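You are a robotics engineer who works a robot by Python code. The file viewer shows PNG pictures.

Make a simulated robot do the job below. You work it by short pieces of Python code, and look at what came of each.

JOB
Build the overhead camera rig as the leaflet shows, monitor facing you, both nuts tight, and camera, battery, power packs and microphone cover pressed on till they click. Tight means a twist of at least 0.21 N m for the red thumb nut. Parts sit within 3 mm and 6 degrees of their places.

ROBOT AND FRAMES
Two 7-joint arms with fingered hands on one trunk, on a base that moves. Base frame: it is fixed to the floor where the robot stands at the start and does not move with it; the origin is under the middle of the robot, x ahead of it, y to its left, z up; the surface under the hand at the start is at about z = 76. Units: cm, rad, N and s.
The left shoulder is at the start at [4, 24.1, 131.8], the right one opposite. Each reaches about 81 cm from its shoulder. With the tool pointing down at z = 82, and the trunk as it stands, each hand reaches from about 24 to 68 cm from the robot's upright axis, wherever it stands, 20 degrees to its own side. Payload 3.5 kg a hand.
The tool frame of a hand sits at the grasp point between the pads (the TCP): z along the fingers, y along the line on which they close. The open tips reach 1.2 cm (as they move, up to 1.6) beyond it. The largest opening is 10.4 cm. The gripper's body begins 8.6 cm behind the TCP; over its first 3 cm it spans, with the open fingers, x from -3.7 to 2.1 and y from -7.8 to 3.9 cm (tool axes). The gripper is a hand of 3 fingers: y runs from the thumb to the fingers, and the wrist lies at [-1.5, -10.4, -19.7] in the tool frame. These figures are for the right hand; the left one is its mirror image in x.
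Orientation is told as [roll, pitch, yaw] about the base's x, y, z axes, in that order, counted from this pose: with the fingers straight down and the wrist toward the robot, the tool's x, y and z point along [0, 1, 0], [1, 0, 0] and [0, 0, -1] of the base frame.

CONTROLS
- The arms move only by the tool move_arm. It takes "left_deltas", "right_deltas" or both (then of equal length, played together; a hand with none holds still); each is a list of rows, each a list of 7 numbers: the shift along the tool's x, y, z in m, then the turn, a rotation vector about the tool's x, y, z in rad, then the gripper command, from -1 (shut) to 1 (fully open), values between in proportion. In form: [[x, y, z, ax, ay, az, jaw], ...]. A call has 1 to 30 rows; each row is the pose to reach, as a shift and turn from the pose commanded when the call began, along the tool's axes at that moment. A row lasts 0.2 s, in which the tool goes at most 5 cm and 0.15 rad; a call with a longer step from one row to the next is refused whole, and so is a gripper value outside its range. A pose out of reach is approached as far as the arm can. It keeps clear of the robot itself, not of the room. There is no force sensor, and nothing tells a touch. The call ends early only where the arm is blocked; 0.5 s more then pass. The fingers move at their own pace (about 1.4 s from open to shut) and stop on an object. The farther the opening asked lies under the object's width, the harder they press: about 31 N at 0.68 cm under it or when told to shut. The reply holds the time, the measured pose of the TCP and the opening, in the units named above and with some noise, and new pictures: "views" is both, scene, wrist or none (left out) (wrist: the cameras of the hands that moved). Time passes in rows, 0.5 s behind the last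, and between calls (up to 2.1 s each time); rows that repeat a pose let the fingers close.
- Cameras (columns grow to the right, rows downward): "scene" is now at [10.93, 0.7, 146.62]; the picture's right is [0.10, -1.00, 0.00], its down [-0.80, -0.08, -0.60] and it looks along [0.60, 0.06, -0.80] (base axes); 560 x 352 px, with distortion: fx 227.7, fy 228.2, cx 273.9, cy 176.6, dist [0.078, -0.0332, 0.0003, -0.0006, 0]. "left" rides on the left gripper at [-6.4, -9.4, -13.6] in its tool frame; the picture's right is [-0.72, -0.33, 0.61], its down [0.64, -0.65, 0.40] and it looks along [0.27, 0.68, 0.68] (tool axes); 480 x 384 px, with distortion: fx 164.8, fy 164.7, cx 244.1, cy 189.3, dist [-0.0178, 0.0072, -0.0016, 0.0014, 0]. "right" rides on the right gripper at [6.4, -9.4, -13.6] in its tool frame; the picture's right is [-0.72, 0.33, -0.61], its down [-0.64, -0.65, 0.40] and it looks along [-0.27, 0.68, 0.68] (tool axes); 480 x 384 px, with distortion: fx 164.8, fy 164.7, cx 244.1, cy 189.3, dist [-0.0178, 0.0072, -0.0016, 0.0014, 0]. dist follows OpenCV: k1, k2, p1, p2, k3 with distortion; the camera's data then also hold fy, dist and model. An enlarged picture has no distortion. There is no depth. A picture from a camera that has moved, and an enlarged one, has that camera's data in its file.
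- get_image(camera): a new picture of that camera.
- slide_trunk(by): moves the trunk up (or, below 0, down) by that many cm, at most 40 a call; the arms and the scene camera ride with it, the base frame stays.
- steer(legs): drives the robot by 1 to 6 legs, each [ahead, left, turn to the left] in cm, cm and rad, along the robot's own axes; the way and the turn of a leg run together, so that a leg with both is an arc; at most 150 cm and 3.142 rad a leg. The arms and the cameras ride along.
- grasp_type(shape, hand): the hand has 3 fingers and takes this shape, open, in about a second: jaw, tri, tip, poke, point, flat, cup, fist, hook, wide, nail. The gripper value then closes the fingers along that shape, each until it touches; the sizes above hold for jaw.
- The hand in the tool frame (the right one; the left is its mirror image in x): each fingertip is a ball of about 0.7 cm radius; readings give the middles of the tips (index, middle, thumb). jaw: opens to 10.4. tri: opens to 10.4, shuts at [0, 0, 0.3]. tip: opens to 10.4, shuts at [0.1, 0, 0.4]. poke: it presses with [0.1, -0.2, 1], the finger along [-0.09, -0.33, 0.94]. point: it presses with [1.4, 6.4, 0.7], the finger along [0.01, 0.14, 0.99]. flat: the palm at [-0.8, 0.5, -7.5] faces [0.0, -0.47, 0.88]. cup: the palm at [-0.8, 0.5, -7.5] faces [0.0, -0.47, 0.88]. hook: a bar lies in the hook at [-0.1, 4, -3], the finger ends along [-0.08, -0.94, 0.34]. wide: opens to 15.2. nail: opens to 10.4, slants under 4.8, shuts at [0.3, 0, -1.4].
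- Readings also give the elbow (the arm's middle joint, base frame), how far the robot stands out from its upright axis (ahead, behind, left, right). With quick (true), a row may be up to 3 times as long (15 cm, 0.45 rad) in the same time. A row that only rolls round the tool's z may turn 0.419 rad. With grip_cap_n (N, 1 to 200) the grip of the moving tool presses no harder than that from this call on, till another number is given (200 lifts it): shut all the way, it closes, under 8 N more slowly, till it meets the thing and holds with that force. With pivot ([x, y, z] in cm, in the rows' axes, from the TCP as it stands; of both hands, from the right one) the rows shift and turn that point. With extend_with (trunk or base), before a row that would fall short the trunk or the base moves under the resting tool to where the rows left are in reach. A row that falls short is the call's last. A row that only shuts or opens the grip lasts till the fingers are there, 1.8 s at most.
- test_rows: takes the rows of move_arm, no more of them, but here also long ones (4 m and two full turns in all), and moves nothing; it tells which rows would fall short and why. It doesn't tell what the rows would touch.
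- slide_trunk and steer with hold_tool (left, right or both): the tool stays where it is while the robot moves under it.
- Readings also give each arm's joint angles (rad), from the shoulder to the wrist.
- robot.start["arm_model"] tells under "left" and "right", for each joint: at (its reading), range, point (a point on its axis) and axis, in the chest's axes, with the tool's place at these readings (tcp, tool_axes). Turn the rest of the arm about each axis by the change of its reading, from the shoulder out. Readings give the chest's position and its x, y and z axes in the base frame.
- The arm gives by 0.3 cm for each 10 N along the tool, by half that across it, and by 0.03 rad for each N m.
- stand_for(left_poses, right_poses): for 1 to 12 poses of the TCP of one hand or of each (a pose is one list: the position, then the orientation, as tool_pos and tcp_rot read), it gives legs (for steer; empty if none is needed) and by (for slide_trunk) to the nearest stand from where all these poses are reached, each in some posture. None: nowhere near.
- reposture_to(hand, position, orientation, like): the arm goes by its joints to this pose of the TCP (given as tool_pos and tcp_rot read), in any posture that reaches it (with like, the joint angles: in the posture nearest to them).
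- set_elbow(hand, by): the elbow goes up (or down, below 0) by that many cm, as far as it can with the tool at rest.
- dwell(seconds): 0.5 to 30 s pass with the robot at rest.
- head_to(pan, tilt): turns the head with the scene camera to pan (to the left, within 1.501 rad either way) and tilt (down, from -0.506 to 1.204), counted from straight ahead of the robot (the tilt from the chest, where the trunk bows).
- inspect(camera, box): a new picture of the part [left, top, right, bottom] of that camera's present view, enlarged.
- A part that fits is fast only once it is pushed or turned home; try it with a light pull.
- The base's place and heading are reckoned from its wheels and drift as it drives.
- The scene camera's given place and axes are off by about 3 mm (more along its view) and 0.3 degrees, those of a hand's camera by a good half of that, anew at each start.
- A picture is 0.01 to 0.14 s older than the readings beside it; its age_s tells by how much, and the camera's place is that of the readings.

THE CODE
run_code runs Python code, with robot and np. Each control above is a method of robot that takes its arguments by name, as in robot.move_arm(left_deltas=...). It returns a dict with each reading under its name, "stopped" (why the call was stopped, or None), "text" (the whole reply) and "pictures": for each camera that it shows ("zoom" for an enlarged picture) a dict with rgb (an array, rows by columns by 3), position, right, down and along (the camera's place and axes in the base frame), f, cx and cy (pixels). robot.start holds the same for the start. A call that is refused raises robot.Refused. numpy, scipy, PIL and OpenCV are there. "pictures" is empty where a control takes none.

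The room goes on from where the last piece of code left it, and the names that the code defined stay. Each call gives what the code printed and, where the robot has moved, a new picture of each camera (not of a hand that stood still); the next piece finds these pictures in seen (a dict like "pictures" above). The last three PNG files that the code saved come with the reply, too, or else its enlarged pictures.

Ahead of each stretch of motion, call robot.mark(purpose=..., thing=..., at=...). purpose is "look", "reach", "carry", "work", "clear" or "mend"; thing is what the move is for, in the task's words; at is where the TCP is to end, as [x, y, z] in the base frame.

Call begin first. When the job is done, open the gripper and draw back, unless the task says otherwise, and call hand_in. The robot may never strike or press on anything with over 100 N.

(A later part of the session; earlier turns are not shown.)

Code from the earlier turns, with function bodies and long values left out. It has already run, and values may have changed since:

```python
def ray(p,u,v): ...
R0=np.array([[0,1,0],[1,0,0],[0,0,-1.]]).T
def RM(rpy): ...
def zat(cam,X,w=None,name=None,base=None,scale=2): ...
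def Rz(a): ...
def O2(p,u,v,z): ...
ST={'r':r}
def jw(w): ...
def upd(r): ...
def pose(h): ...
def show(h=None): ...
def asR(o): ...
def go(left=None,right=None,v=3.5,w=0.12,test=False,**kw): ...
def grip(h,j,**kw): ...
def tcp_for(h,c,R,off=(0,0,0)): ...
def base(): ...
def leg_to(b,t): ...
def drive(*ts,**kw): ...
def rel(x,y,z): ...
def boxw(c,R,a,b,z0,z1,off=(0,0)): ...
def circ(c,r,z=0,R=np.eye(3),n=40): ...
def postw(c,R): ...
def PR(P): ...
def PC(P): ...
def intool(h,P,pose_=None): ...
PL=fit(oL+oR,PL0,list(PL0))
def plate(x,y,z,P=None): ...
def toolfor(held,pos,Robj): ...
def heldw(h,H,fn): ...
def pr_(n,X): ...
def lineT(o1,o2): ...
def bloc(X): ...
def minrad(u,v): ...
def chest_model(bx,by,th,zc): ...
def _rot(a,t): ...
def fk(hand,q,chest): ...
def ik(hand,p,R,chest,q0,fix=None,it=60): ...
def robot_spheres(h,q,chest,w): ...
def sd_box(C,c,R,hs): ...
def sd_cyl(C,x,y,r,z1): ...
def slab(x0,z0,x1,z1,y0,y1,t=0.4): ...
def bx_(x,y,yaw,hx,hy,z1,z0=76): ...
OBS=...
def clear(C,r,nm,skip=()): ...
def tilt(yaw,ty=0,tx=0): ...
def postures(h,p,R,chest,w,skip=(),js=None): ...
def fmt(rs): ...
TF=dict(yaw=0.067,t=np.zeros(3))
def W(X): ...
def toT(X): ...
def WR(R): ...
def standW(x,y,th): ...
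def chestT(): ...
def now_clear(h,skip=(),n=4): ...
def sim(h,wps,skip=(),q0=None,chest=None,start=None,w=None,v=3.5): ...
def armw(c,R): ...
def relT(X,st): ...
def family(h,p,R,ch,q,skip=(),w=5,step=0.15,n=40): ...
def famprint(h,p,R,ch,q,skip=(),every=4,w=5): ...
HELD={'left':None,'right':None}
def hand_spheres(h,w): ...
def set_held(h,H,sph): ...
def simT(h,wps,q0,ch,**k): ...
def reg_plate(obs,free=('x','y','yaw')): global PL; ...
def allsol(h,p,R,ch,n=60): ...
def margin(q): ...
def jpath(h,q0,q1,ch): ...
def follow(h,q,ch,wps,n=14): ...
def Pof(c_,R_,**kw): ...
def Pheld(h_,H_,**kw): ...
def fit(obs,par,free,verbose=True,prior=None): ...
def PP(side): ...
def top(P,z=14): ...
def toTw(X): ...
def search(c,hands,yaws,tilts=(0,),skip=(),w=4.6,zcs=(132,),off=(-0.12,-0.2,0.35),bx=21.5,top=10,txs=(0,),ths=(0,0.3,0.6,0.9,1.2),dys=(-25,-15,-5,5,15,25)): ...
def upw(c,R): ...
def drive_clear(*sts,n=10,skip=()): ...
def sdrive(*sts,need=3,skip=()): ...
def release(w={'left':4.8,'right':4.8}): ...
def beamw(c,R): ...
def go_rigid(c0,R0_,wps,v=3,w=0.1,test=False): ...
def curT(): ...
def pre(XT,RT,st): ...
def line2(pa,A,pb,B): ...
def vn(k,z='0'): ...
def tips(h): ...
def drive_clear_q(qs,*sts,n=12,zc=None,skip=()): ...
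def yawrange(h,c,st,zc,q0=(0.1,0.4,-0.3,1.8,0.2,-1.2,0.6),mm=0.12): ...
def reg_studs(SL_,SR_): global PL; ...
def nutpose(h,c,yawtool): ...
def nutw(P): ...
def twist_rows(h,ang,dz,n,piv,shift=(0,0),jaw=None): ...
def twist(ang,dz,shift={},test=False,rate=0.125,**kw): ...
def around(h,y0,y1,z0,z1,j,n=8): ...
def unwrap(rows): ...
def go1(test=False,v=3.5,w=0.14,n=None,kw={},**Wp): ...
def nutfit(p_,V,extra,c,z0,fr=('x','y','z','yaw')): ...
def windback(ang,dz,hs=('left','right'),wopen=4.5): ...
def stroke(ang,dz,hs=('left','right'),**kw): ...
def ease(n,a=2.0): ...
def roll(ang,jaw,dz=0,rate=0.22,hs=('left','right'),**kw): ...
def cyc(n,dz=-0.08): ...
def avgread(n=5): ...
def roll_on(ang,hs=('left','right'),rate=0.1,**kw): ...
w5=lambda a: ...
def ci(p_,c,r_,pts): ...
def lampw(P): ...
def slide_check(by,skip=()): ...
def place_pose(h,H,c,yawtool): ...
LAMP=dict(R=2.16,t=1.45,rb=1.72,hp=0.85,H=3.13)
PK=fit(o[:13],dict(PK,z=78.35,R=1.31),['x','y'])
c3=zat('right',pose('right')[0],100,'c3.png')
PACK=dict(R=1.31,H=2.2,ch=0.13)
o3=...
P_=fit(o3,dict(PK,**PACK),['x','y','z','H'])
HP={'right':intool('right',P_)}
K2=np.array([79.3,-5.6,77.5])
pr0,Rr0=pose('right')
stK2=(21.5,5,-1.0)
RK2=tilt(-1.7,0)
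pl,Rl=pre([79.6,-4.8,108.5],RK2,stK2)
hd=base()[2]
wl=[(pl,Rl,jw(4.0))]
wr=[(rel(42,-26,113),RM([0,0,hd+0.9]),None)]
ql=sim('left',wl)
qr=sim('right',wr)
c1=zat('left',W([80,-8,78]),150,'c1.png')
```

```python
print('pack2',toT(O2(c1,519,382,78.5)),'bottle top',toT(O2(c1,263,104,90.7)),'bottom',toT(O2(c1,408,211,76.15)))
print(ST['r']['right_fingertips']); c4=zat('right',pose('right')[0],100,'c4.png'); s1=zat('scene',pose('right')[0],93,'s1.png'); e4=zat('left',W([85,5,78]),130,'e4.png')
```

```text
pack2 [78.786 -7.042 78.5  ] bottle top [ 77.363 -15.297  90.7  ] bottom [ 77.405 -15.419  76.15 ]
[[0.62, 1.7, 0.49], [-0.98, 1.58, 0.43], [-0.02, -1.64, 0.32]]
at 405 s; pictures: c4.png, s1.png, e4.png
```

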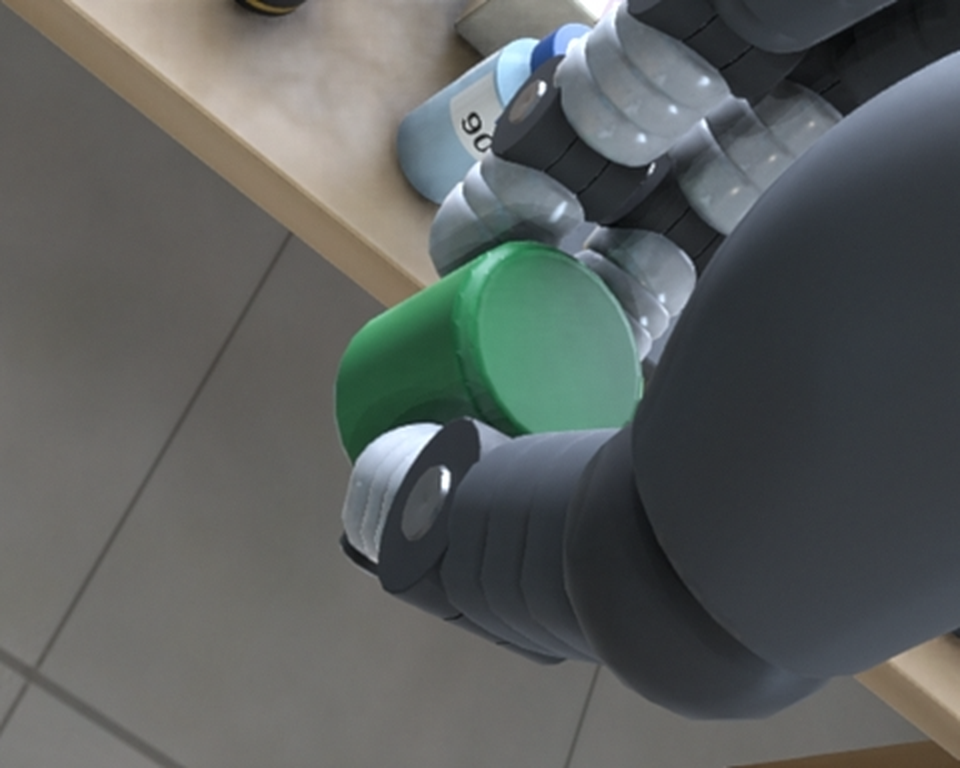

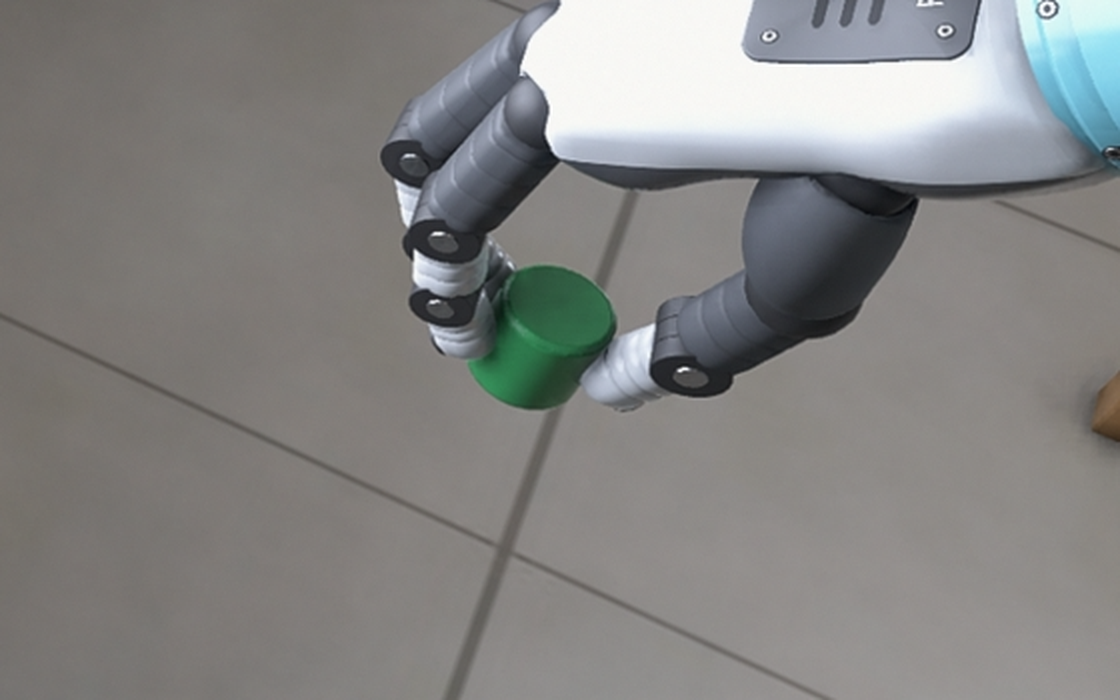

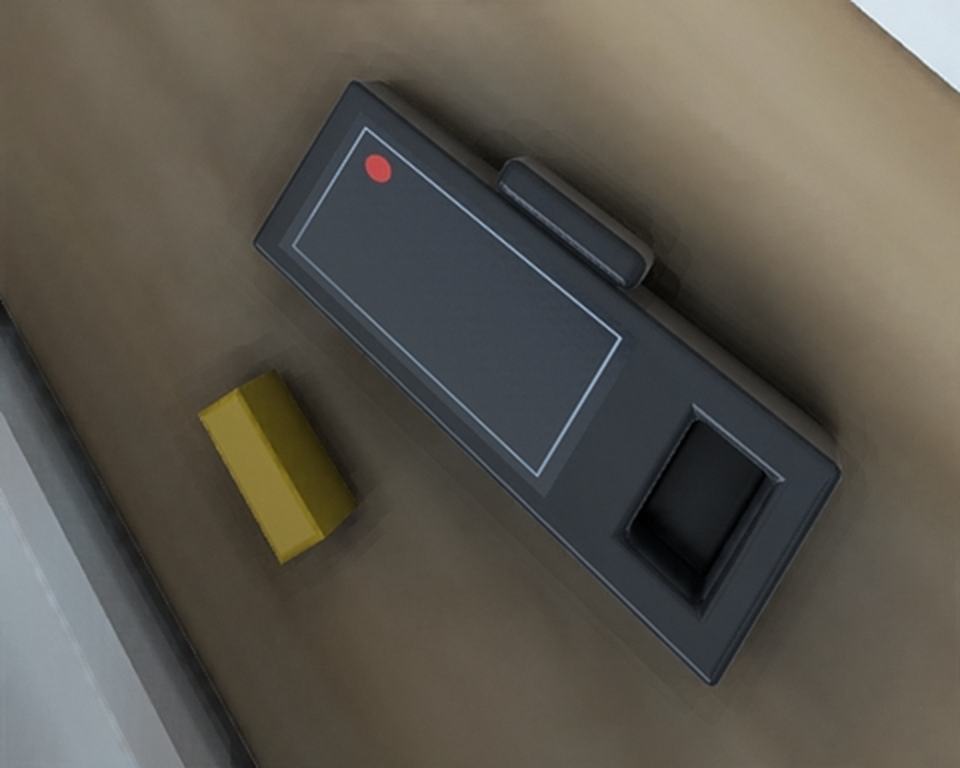

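```python
TFp=dict(yaw=TF['yaw'],t=TF['t'].copy())
TF['t']=TF['t']+Rz(TF['yaw'])@np.array([-0.7,-1.3,0])
print(toT(pose('left')[0])); slide_check(-20.5)
r=upd(robot.slide_trunk(by=-20.5)); show(); now_clear('left')
c2=zat('left',W([79.4,-6,78]),130,'c2.png')
```

```text
[ 79.959  -4.749 108.44 ]
left [(np.float64(-1.3), (2.7, 'b150', 'hand')), (np.float64(-0.8), (2.7, 'b150', 'hand')), (np.float64(-0.4), (2.7, 'b150', 'hand')), (np.float64(-0.0), (2.7, 'b150', 'hand')), (np.float64(0.3), (2.7, 'b150', 'hand'))]
right [(np.float64(-1.2), (27.9, 'b90', 'hand')), (np.float64(-0.7), (27.9, 'b90', 'hand')), (np.float64(-0.3), (27.9, 'b90', 'hand')), (np.float64(0.0), (27.9, 'b90', 'hand')), (np.float64(0.3), (27.9, 'b90', 'hand'))]
left [81.71, -1.88, 88.0] [-0.001, -0.005, -1.694] w 4.13 q [-0.049, 1.103, -0.145, 1.576, 1.592, -0.845, -0.874] el [69.09, 30.47, 115.69]
right [20.54, -47.68, 90.25] [-0.002, -0.001, 0.018] w 1.88 q [0.325, 0.864, -0.316, 1.597, 1.374, -1.157, -0.88] el [-8.24, -28.38, 110.82]
t 408.4 base [23.56, 7.03, -0.99] chest [24.99, 5.38, 129.89] out [49.0, 24.0, 58.6, 53.5]
left clear [(2.7, 'b150', 'hand'), (4.7, 'leaflet', 'cam'), (7.6, 'cam', 'hand'), (7.9, 'pack2', 'hand')] q [-0.049, 1.103, -0.145, 1.576, 1.592, -0.845, -0.874]
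at 408 s; pictures: scene, right, left, c2.png
```

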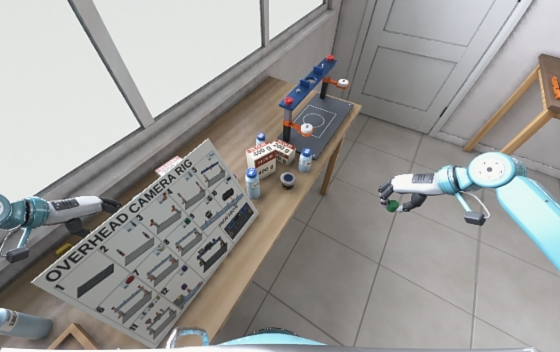

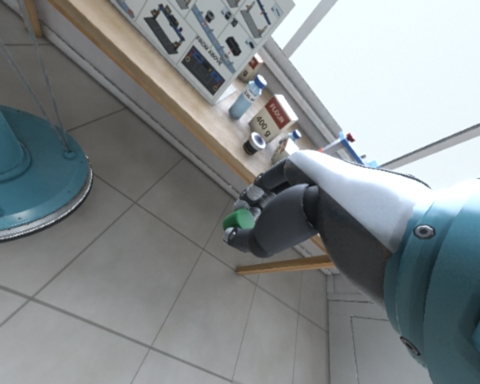

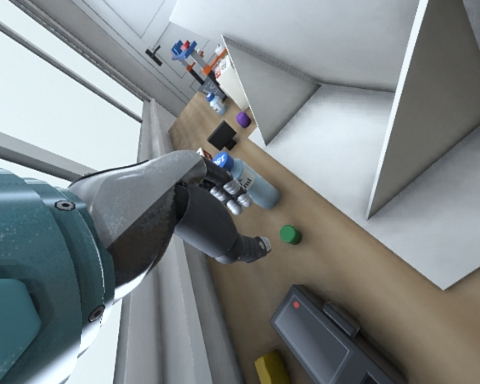

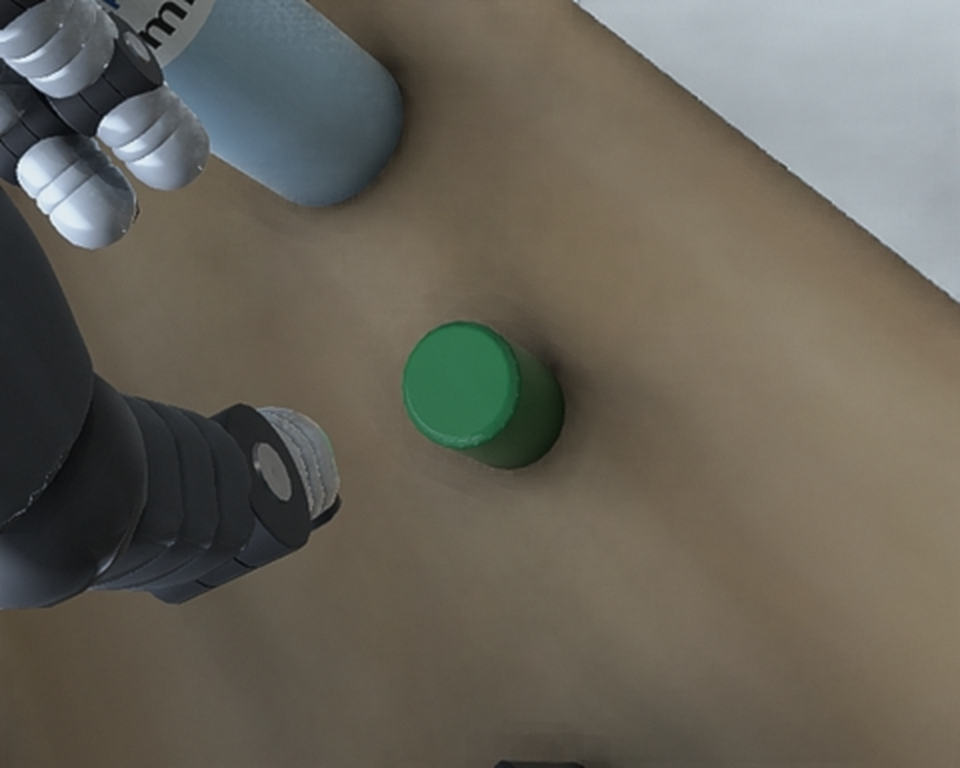

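```python
e5=zat('left',W([85,5,78]),190,'e5.png')
o=ci(c2,'0,0,0','R',[(460,321),(495,330),(516,360),(521,395),(508,430),(470,449),(430,437),(405,402),(407,360),(430,331)])+ci(c2,'0,0,76.15-z','R',[(555,376),(565,408),(557,440),(535,462),(505,469)])
X0=W([79.4,-5.7,78.4]); PK2=fit(o,dict(x=X0[0],y=X0[1],z=78.4,yaw=0,R=1.3),['x','y','z','R']); print(toT(PC(PK2)))
ob_=ci(c2,'0,0,0','R',[(402,110),(392,150),(362,190),(325,207),(300,202),(392,72)]); X0=W([78.1,-14,76.15]); BB=fit(ob_,dict(x=X0[0],y=X0[1],z=76.15,yaw=0,R=2),['x','y','R']); print(toT(PC(BB)))
K2=np.r_[toT(PC(PK2))[:2],77.4]; pK2=tcp_for('left',K2,RK2,(-0.17,-0.05,0.35))
wl=[(W(pK2+[0.1,0.25,4]),WR(RK2),jw(3.9)),(W(pK2),WR(RK2),jw(3.8))]
sim('left',wl,skip=('pack2',)); go(left=wl,test=True)
```

```text
x=81.365(0.014) y=-3.069(0.022) z=78.376(0.052) R=1.295(0.011) | rms 0.018 max 0.06@4
[79.607 -5.988 78.376]
x=80.369(0.02) y=-11.910(0.047) R=2.224(0.032) | rms 0.029 max 0.06@3
[ 78.349 -14.795  76.15 ]
sim left end q [ 0.11  0.85 -0.29  1.25  1.52 -0.79 -1.1 ] [(1.4, 'b150', 'hand', [79.0, -6.0, 78.0]), (2.4, 'cam', 'hand', [79.0, -6.0, 78.0]), (4.7, 'leaflet', 'cam', [80.0, -5.0, 87.0]), (4.8, 'leaflet', 'fore', [79.0, -6.0, 78.0])]
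5 rows: every row is in reach
left fingertips at the last pose, as now bent (base frame): [[80.3, -5.7, 77.3], [81.9, -6.0, 77.3], [81.4, -0.3, 77.4]]
at 408 s; pictures: scene, e5.png
```

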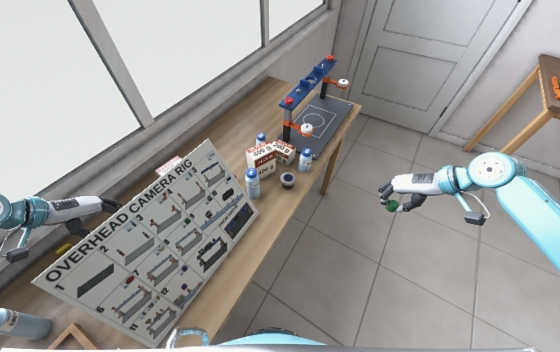

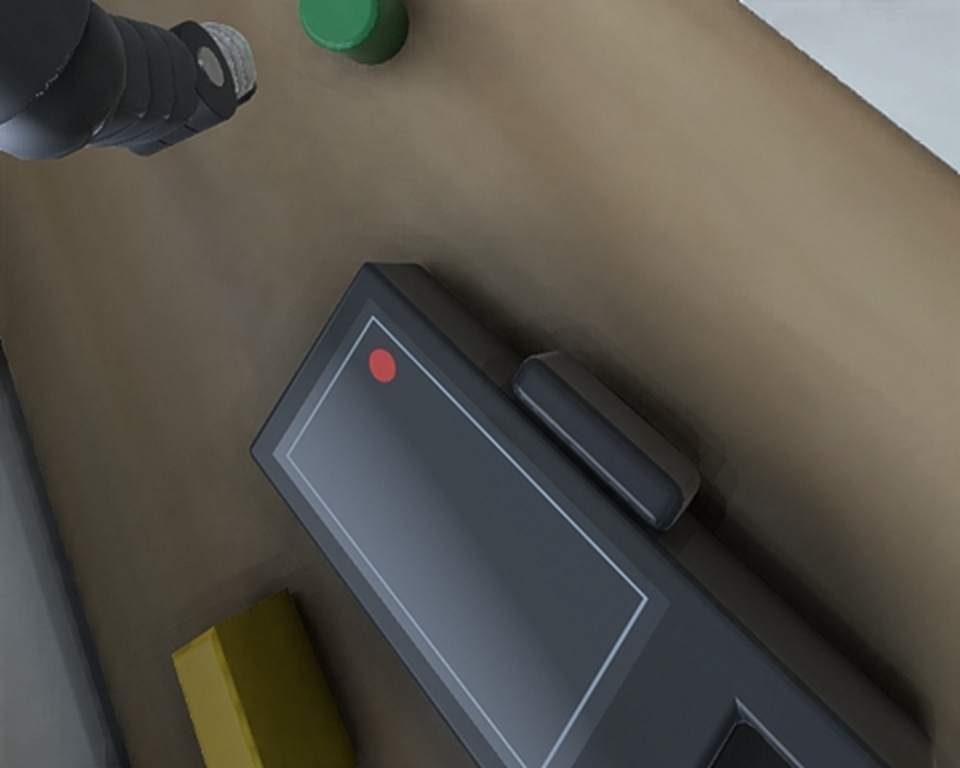

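```python
go(left=wl,v=2.2); grip('left',-1,grip_cap_n=14); now_clear('left',('pack2',))
c5=zat('left',pose('left')[0],100,'c5.png')
```

```text
left at [81.04, -3.11, 77.67] [-0.002, -0.004, -1.668] w 3.92 err [-0.15 -0.01 -0.08]
left grip 1.79 [81.05, -3.12, 77.72] [-0.002, -0.004, -1.668] [[-0.55, 1.52, 0.4], [1.2, 1.45, 0.39], [-0.1, -1.8, 0.33]]
left clear [(1.6, 'b150', 'hand'), (2.8, 'cam', 'hand'), (4.7, 'leaflet', 'fore'), (6.0, 'b180', 'fore')] q [0.108, 0.843, -0.279, 1.25, 1.517, -0.789, -1.098]
at 412 s; pictures: scene, left, c5.png
```

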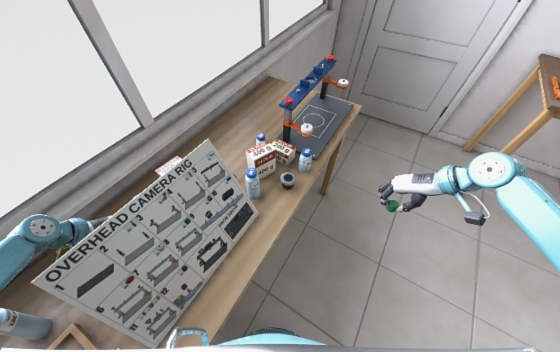

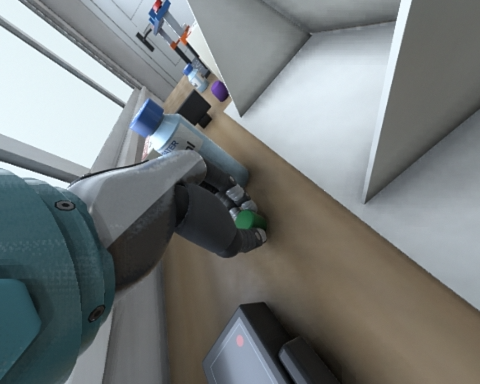

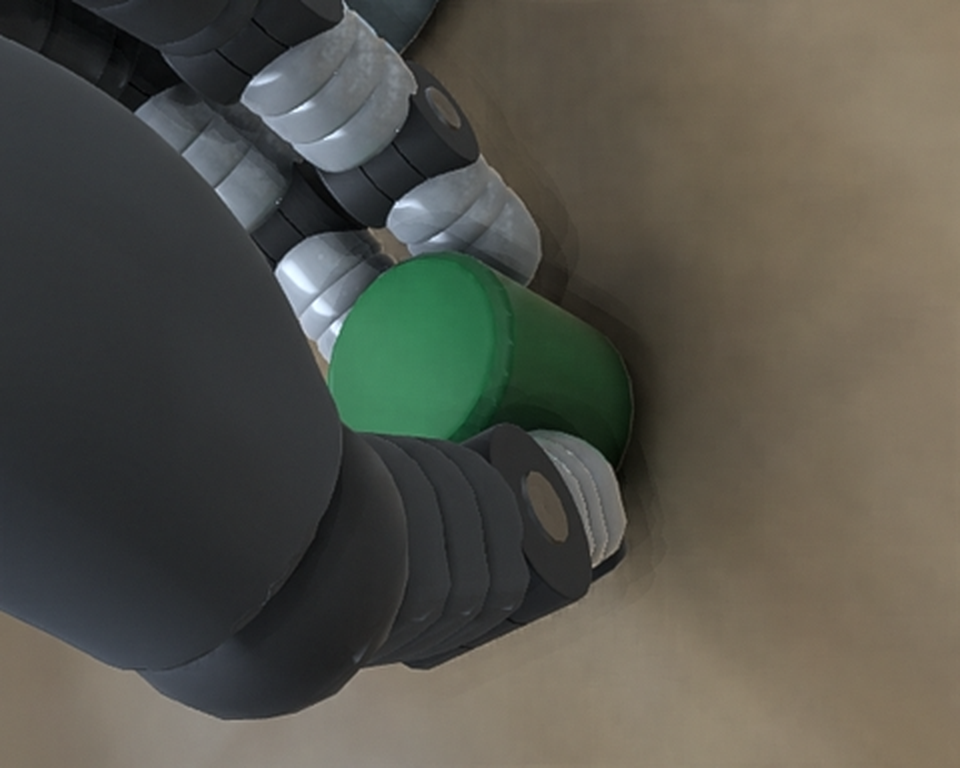

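```python
o5=ci(c5,'0,0,-ch','R',[(328,378),(340,325),(375,278),(420,254),(460,252),(505,290),(513,340),(500,400)])+ci(c5,'0,0,-H','R',[(620,355),(634,395),(630,440),(618,468)])
P_=fit(o5,dict(PK2,**PACK),['x','y','z','H']); HP['left']=intool('left',P_)
robot.mark(purpose='carry',thing='green power packs',at=plate(-8.5,18.5,13).round(1).tolist())
OBS.pop('pack2'); HELD['left']=np.array([[0.2,0,0.3,1.5]])
pl0,Rl0=pose('left')
go(left=[(pl0+[0.2,0.3,4],None,None),(pl0+[0.6,0.8,11],None,None)],v=2.5)
r=upd(robot.slide_trunk(by=22)); show()
drive_clear((16,-87.4,0)); drive_clear((19,-45,-0.7),(16,-87.4,0))
```

```text
x=81.426(0.069) y=-3.607(0.157) z=78.339(0.185) H=2.591(0.071) | rms 0.010 max 0.03@5
left in tool: origin [ 0.42  0.45 -0.62] rot vs upright [ 0.004 -0.002  1.668]
left at [81.69, -2.44, 88.75] [0.0, -0.004, -1.668] w 1.78 err [ 0.04 -0.12  0.03]
left [81.68, -2.39, 110.73] [-0.002, -0.004, -1.668] w 1.78 q [0.016, 1.0, -0.126, 1.522, 1.468, -0.962, -0.826] el [67.65, 30.16, 135.23]
right [20.64, -47.64, 112.04] [-0.002, -0.001, 0.018] w 1.99 q [0.358, 0.819, -0.358, 1.494, 1.363, -1.18, -0.915] el [-7.58, -27.66, 132.71]
t 417.1 base [23.56, 7.03, -0.99] chest [23.78, 7.17, 151.94] out [49.0, 24.0, 57.5, 52.6]
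drive clear (6.1, 'leaflet', 'hand', 'left') max base x 21.1
drive clear (7.3, 'leaflet', 'hand', 'left') max base x 21.9
at 417 s; pictures: scene, right, left
```

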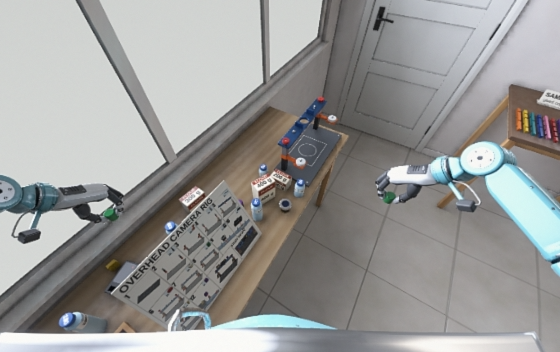

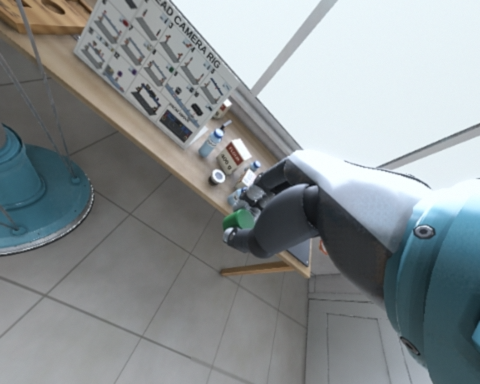

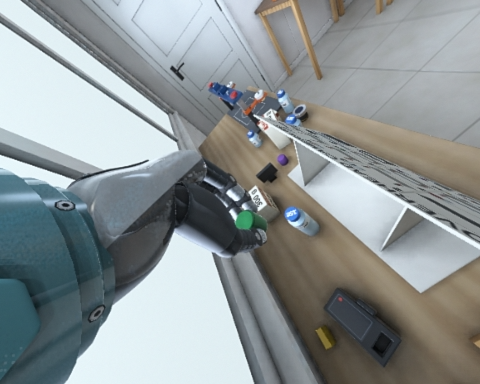

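```python
TF['t']=TFp['t'].copy(); TF['yaw']=TFp['yaw']
sdrive((16,-87.4,0)); print(curT(),toT(pose('left')[0]),toT(pose('right')[0])); slide_check(-11)
r=upd(robot.slide_trunk(by=-11))
b1=zat('left',plate(-4,17,12),170,'b1.png'); b2=zat('right',plate(-4,-17,12),170,'b2.png')
```

```text
drive clear (6.1, 'leaflet', 'hand', 'left') max base x 20.4
left [60.2, -39.57, 110.76] [0.0, -0.003, -0.634] w 1.77 q [0.016, 1.002, -0.126, 1.522, 1.468, -0.962, -0.826] el [25.5, -35.25, 135.54]
right [67.97, -115.45, 112.21] [-0.002, 0.003, 1.051] w 2.0 q [0.358, 0.819, -0.358, 1.496, 1.365, -1.18, -0.913] el [36.48, -129.39, 132.86]
t 422.2 base [22.51, -84.85, 0.047] chest [22.41, -84.53, 151.91] out [48.9, 24.0, 57.5, 52.5]
[ 17.652 -87.288   0.017] [ 56.669 -43.145 110.76 ] [  62.184 -119.222  112.21 ]
left [(np.float64(-0.9), (9.0, 'b135', 'hand')), (np.float64(-0.5), (9.0, 'b135', 'hand')), (np.float64(-0.1), (9.0, 'b135', 'hand')), (np.float64(0.2), (9.0, 'b135', 'hand')), (np.float64(0.5), (9.0, 'b135', 'hand'))]
right [(np.float64(-1.2), (9.9, 'postR', 'hand')), (np.float64(-0.8), (9.9, 'postR', 'hand')), (np.float64(-0.3), (9.9, 'postR', 'hand')), (np.float64(0.0), (9.9, 'postR', 'hand')), (np.float64(0.3), (9.9, 'postR', 'hand'))]
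at 424 s; pictures: scene, right, left, b1.png, b2.png
```

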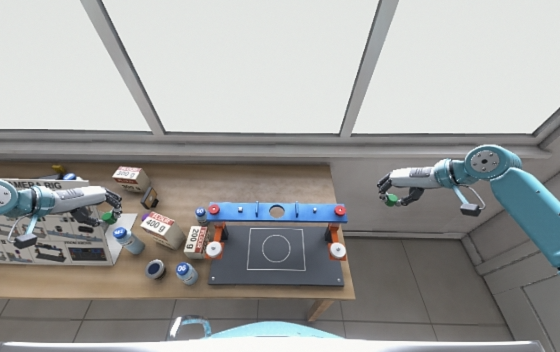

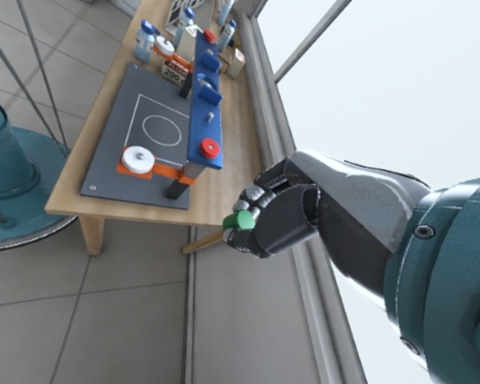

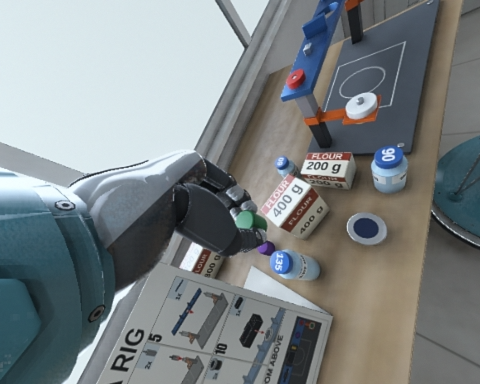

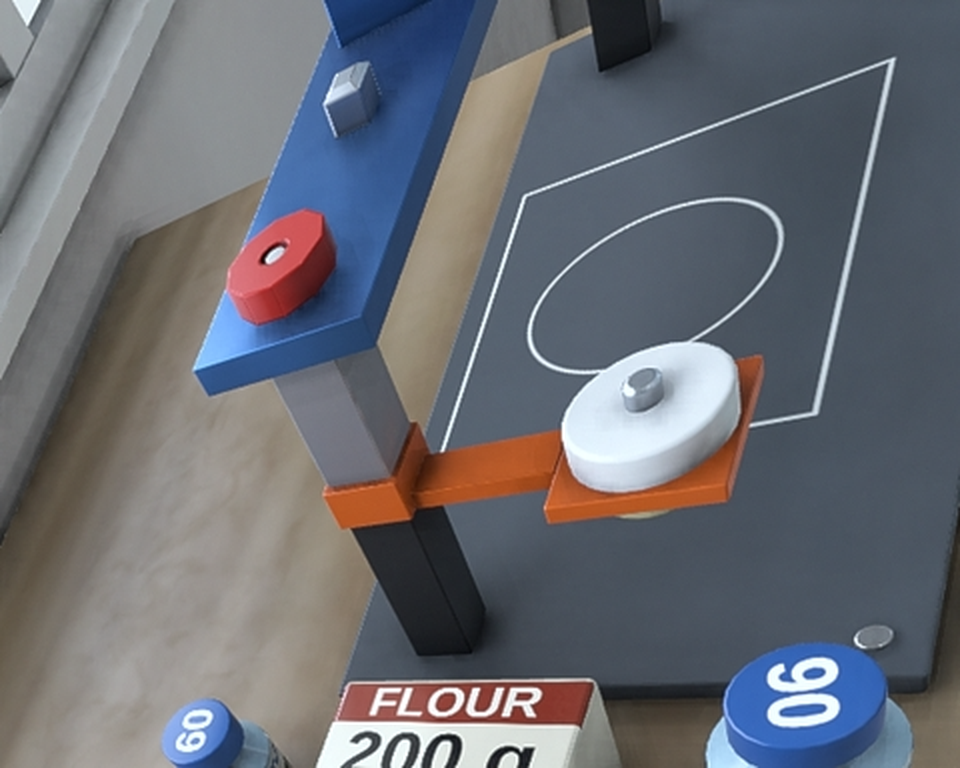

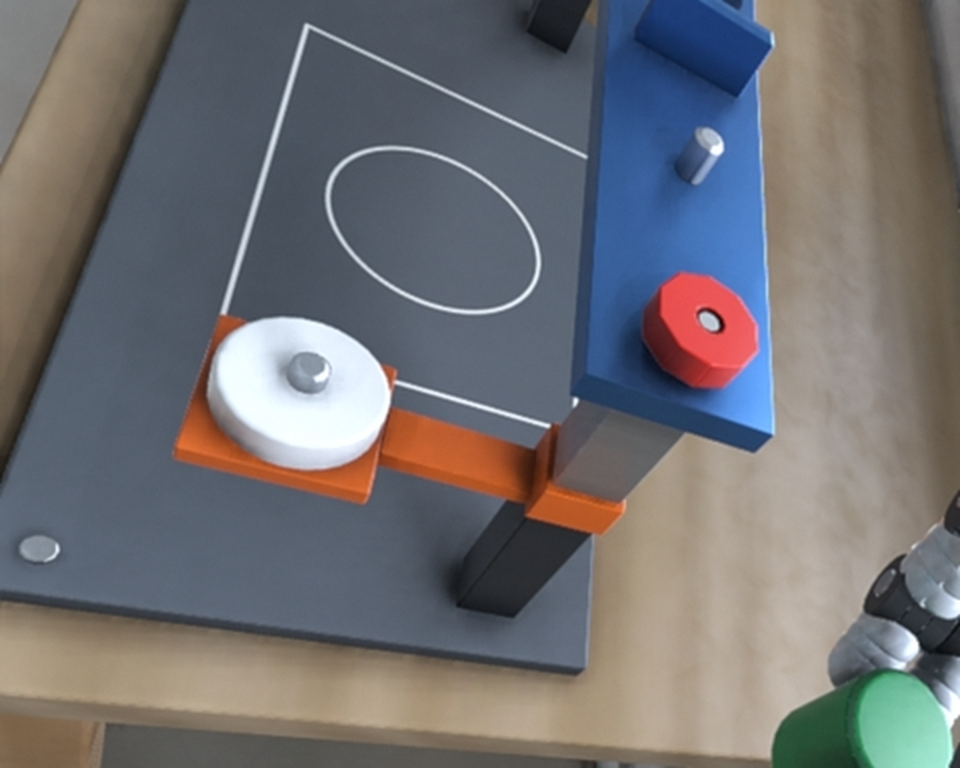

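```python
reg_studs(O2(b1,275,253,96.8),O2(b2,709,321,96.8))
PGl=O2(b1,646,380,89.2); PGr=O2(b2,311,365,89.2); print(PGl,plate(-8.49,18.5,12),PGr,plate(-8.49,-18.5,12))
HP={'left':(np.array([0.3,0.15,1.57]),R0.T@Rz(1.668)),'right':(np.array([-0.33,0.2,1.53]),R0.T@Rz(-1.629))}
print(R0)
Rl=RM([0,0,PL['yaw']-1.45]); Rr=RM([0,0,PL['yaw']+1.45])
pl=PGl+[0,0,1.1]-Rl@HP['left'][0]; pr=PGr+[0,0,1.1]-Rr@HP['right'][0]
wl=[(W([52.8,-64,97]),Rl,None),(pl,Rl,None)]; wr=[(W([53,-110,97.5]),Rr,None),(pr,Rr,None)]
sim('left',wl,skip=('armL','lampL')); sim('right',wr,skip=('armR','lampR')); go(left=wl,right=wr,test=True)
```

```text
D 18.18102992942139 yaw 0.03136469361726574 [ 66.428 -83.872  96.8  ]
[ 57.143 -65.536  89.2  ] [ 57.362 -65.647  89.2  ] [  58.477 -102.176   89.2  ] [  58.522 -102.629   89.2  ]
[[ 0.  1.  0.]
 [ 1.  0.  0.]
 [ 0.  0. -1.]]
sim left end q [ 0.24  0.6  -0.58  1.61  1.2  -1.15 -1.12] [(3.7, 'beam', 'hand', [53.0, -68.0, 93.0]), (4.9, 'postL', 'hand', [53.0, -68.0, 93.0]), (5.8, 'walls', 'hand', [53.0, -69.0, 92.0]), (7.5, 'b90', 'hand', [53.0, -69.0, 92.0])]
sim right end q [ 0.22  0.65 -0.57  1.63  1.23 -1.12 -1.12] [(3.6, 'beam', 'hand', [53.0, -106.0, 93.0]), (4.8, 'postR', 'hand', [53.0, -106.0, 93.0]), (5.4, 'walls', 'hand', [53.0, -106.0, 92.0]), (31.4, 'postL', 'hand', [53.0, -106.0, 92.0])]
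11 rows: every row is in reach
left fingertips at the last pose, as now bent (base frame): [[56.4, -66.9, 91.6], [58.1, -66.8, 91.6], [56.5, -63.6, 91.7]]
right fingertips at the last pose, as now bent (base frame): [[57.7, -100.7, 91.4], [59.3, -100.8, 91.3], [58.0, -104.0, 91.4]]
at 424 s; pictures: scene
```

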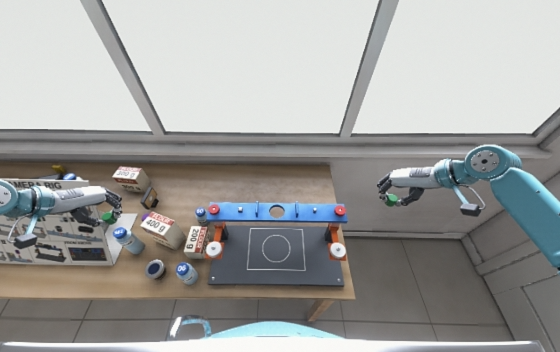

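```python
wl[-1]=(pl+[0,0.15,0.2],Rl,None); wr[-1]=(pr+[0,-0.15,0.2],Rr,None)
go(left=wl,right=wr,v=3)
b1=zat('left',PGl+[0,0,1.2],100,'b1.png'); b2=zat('right',PGr+[0,0,1.2],100,'b2.png'); k1=zat('left',PGr+[0,0,1.2],80,'k1.png')
```

```text
left at [56.72, -65.36, 92.06] [-0.003, -0.005, -1.415] w 1.78 err [-0.1  -0.08 -0.01]
right at [58.05, -102.56, 91.86] [-0.001, -0.001, 1.48] w 1.95 err [-0.08 -0.06 -0.17]
at 427 s; pictures: scene, right, left, b1.png, b2.png, k1.png
```

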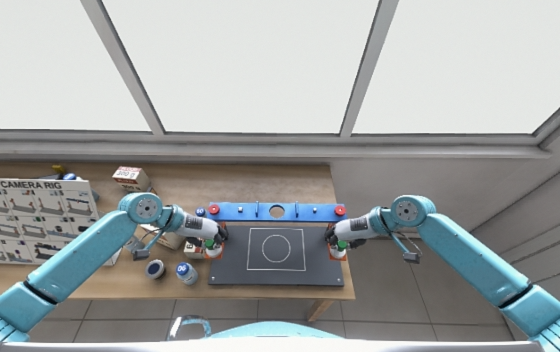

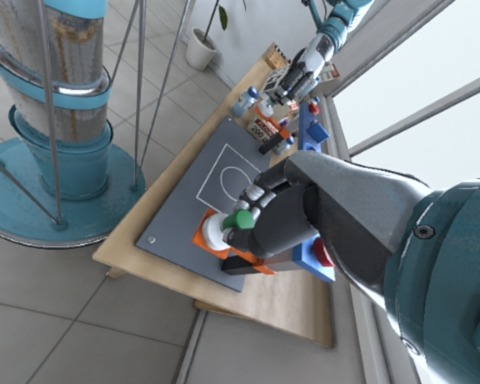

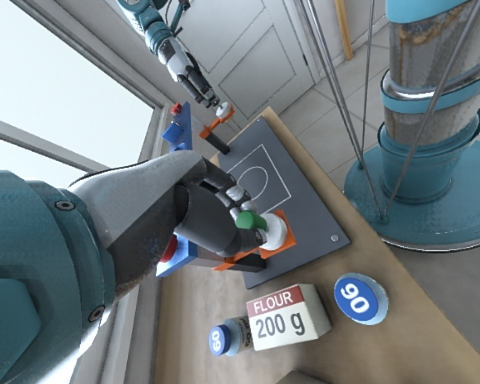

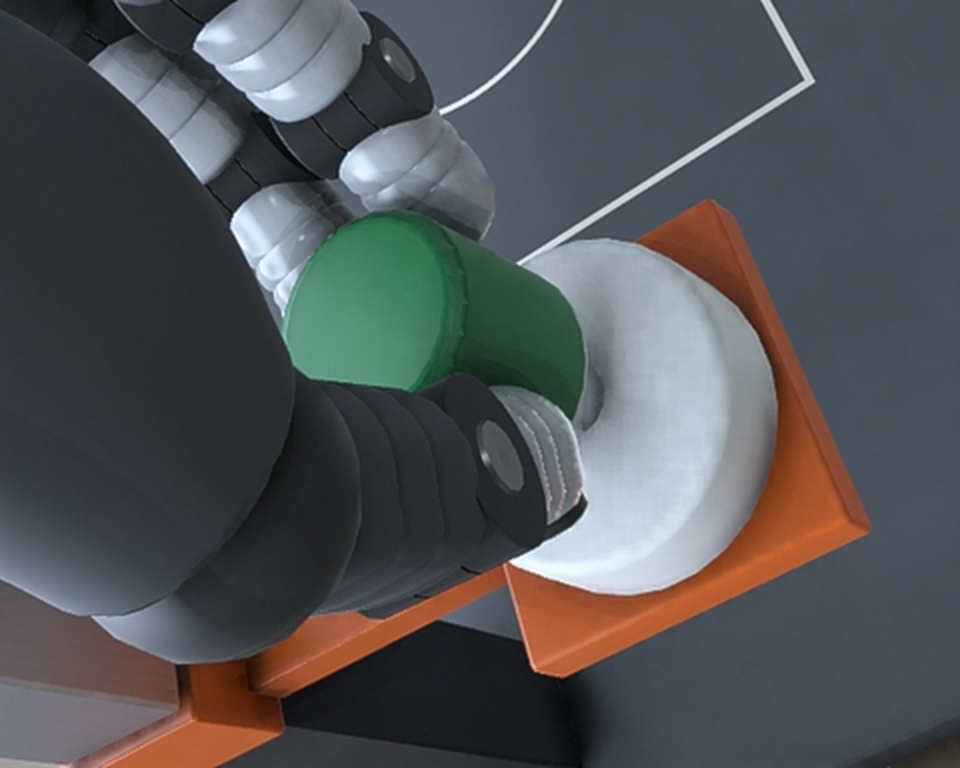

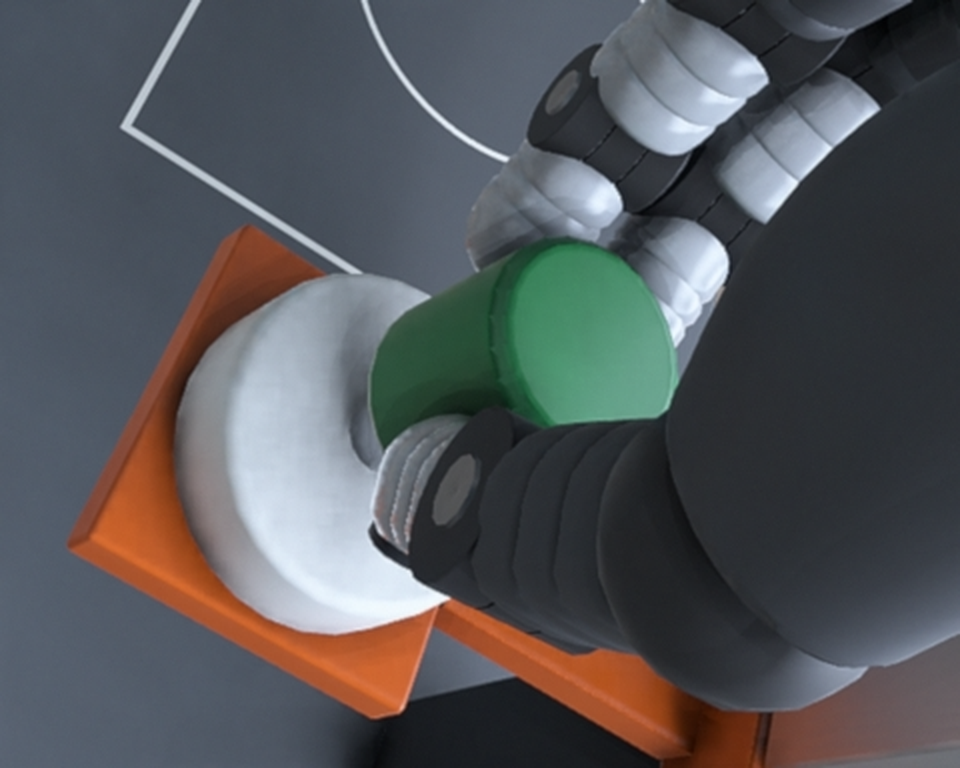

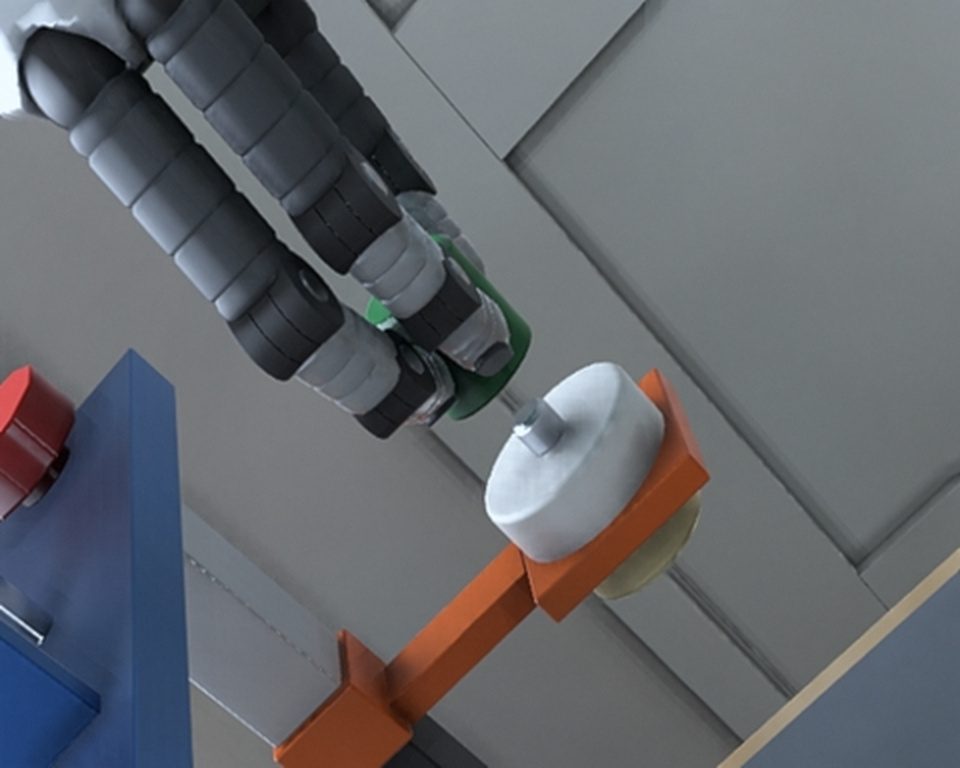

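```python
k2=zat('left',plate(0,-18.5,19),60,'k2.png'); k3=zat('right',plate(0,18.5,19),60,'k3.png'); k4=zat('right',PGl+[0,0,1.2],80,'k4.png')
```

```text
at 427 s; pictures: k2.png, k3.png, k4.png
```

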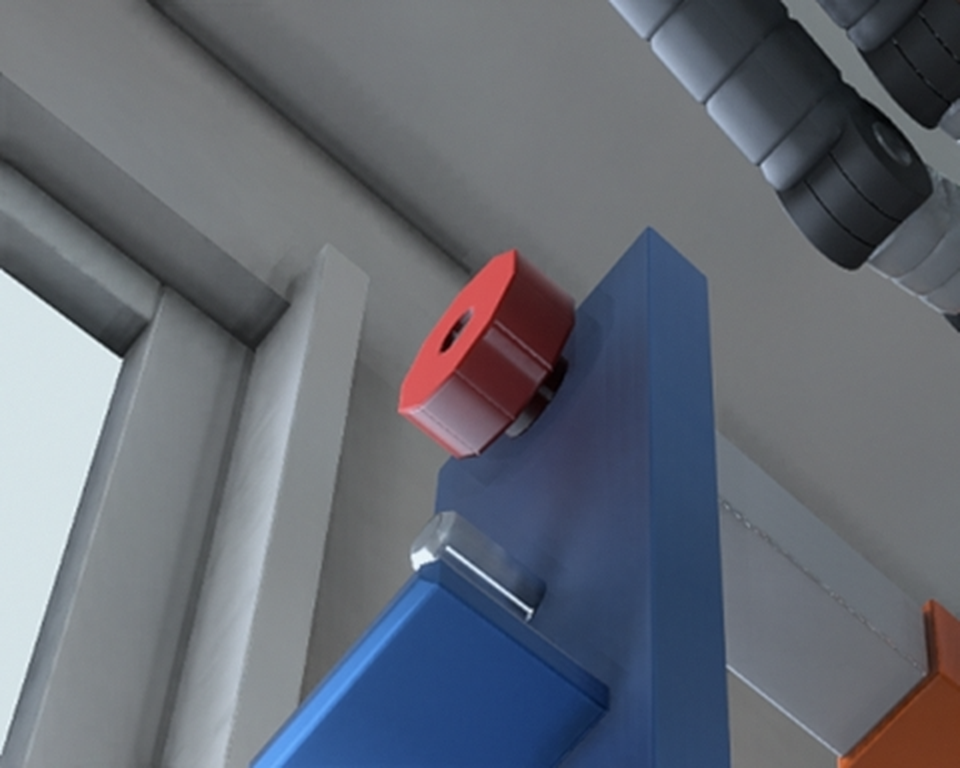

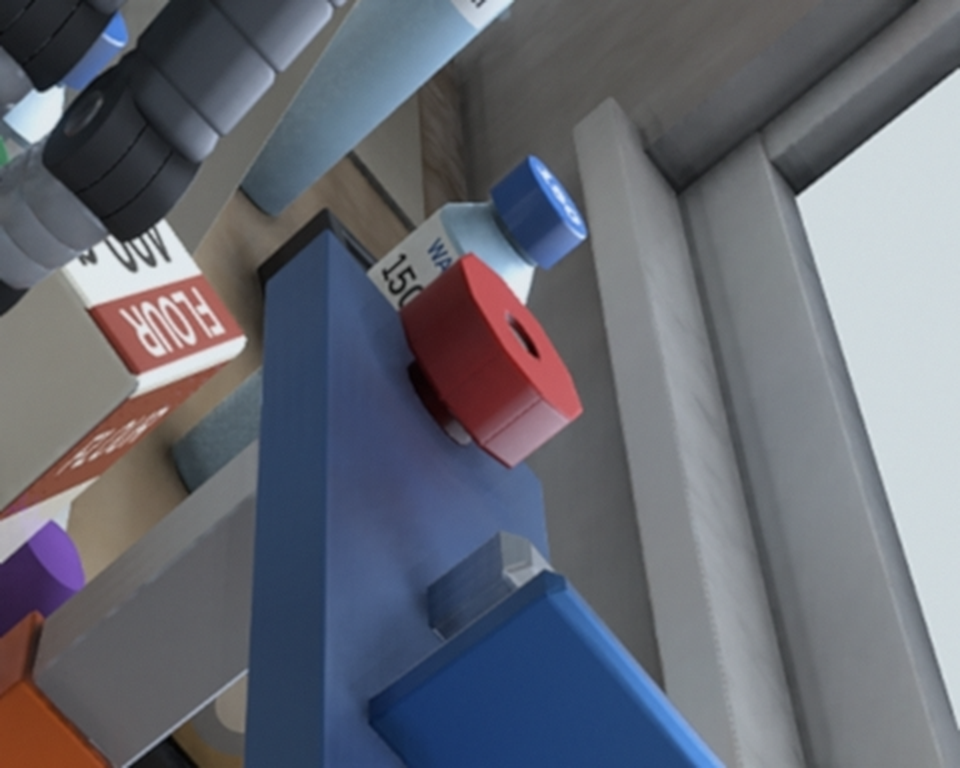

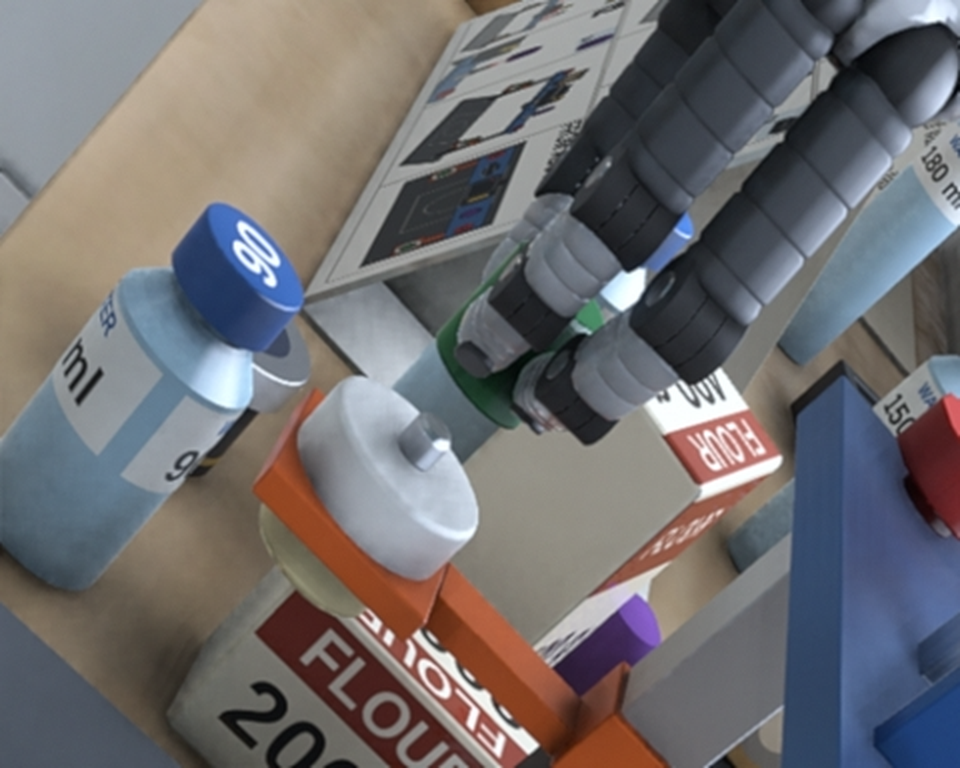

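```python
ll=ci(b1,'0,0,0','R',[(520,262),(565,240),(620,240)])+ci(b1,'0,0,-t','R',[(745,315),(772,375),(776,430),(755,505),(710,565),(650,592),(595,592),(545,577)])+ci(b1,'0,0,0',0.5,[(603,395),(595,422)])
lr=ci(b2,'0,0,0','R',[(430,295),(380,275),(335,274)])+ci(b2,'0,0,-t','R',[(205,350),(180,405),(176,460),(195,535),(245,605),(320,633),(385,622)])+ci(b2,'0,0,0',0.5,[(350,432),(360,462)])
kl=ci(b1,'0,0,H-ch','R',[(282,335),(295,285),(330,238),(375,212),(420,213),(455,245),(467,295),(455,360)])+ci(b1,'0,0,0','R',[(570,305),(584,350),(584,385),(572,418)])
kr=ci(b2,'0,0,H-ch','R',[(570,238),(530,247),(500,280),(489,335),(505,390),(620,255),(660,305),(678,370)])+ci(b2,'0,0,0','R',[(385,335),(371,375),(372,415),(382,445)])
kl2=ci(k4,'0,0,0','R',[(436,340),(445,372),(470,400),(500,425),(516,428)]); kr2=ci(k1,'0,0,0','R',[(532,345),(522,370),(495,398),(465,417),(452,417)])
res={}
for h,lo,ko,ko2,kk,tip,PG in(('left',ll,kl,kl2,k4,(433,430),PGl),('right',lr,kr,kr2,k1,(527,418),PGr)):
    L_=fit(lo,dict(LAMP,x=PG[0],y=PG[1],z=88.4,yaw=0),['x','y','z'])
    K_=fit(ko,dict(x=PG[0],y=PG[1],z=90.4,yaw=0,R=1.3,H=2.45,ch=0.13),['x','y','z','H'])
    K2_=fit(ko,dict(K_,z=pose(h)[0][2]-HP[h][0][2]),['x','y','H','R'])
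    # other camera: both on the plane y = lamp y
    o_,d_=ray(kk,tip[0]/2,tip[1]/2); T_=o_+d_*(L_['y']-o_[1])/d_[1]; K3_=fit(ko2,dict(K2_,y=L_['y'],R=1.3),['x','z'])
    print('   other cam: peg top',T_.round(2),'pack-peg dx %.2f dz %.2f'%(K3_['x']-T_[0],K3_['z']-T_[2]))
    res[h]=(L_,K_,K2_)
```

```text
x=56.862(0.033) y=-65.561(0.036) z=88.722(0.081) | rms 0.023 max 0.08@10
x=57.024(0.106) y=-65.572(0.137) z=90.215(0.25) H=2.534(0.071) | rms 0.006 max 0.01@1
x=56.879(0.03) y=-65.422(0.023) H=2.492(0.04) R=1.277(0.021) | rms 0.006 max 0.01@1
x=57.032(0.024) z=90.586(0.015) | rms 0.018 max 0.05@1
   other cam: peg top [ 57.09 -65.56  89.19] pack-peg dx -0.06 dz 1.40
x=58.447(0.032) y=-102.360(0.041) z=88.458(0.086) | rms 0.020 max 0.06@3
x=58.492(0.095) y=-102.399(0.14) z=90.217(0.239) H=2.515(0.068) | rms 0.008 max 0.02@0
x=58.434(0.029) y=-102.465(0.024) H=2.497(0.038) R=1.290(0.02) | rms 0.008 max 0.02@0
x=58.054(0.026) z=90.499(0.015) | rms 0.023 max 0.05@1
   other cam: peg top [  58.24 -102.36   89.28] pack-peg dx -0.18 dz 1.22
at 427 s; pictures: none, as the robot has not moved
```

```python
s1=zat('scene',PGl+[0,0,1],60,'s1.png'); s2=zat('scene',PGr+[0,0,1],60,'s2.png')
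```

```text
at 427 s; pictures: s1.png, s2.png
```

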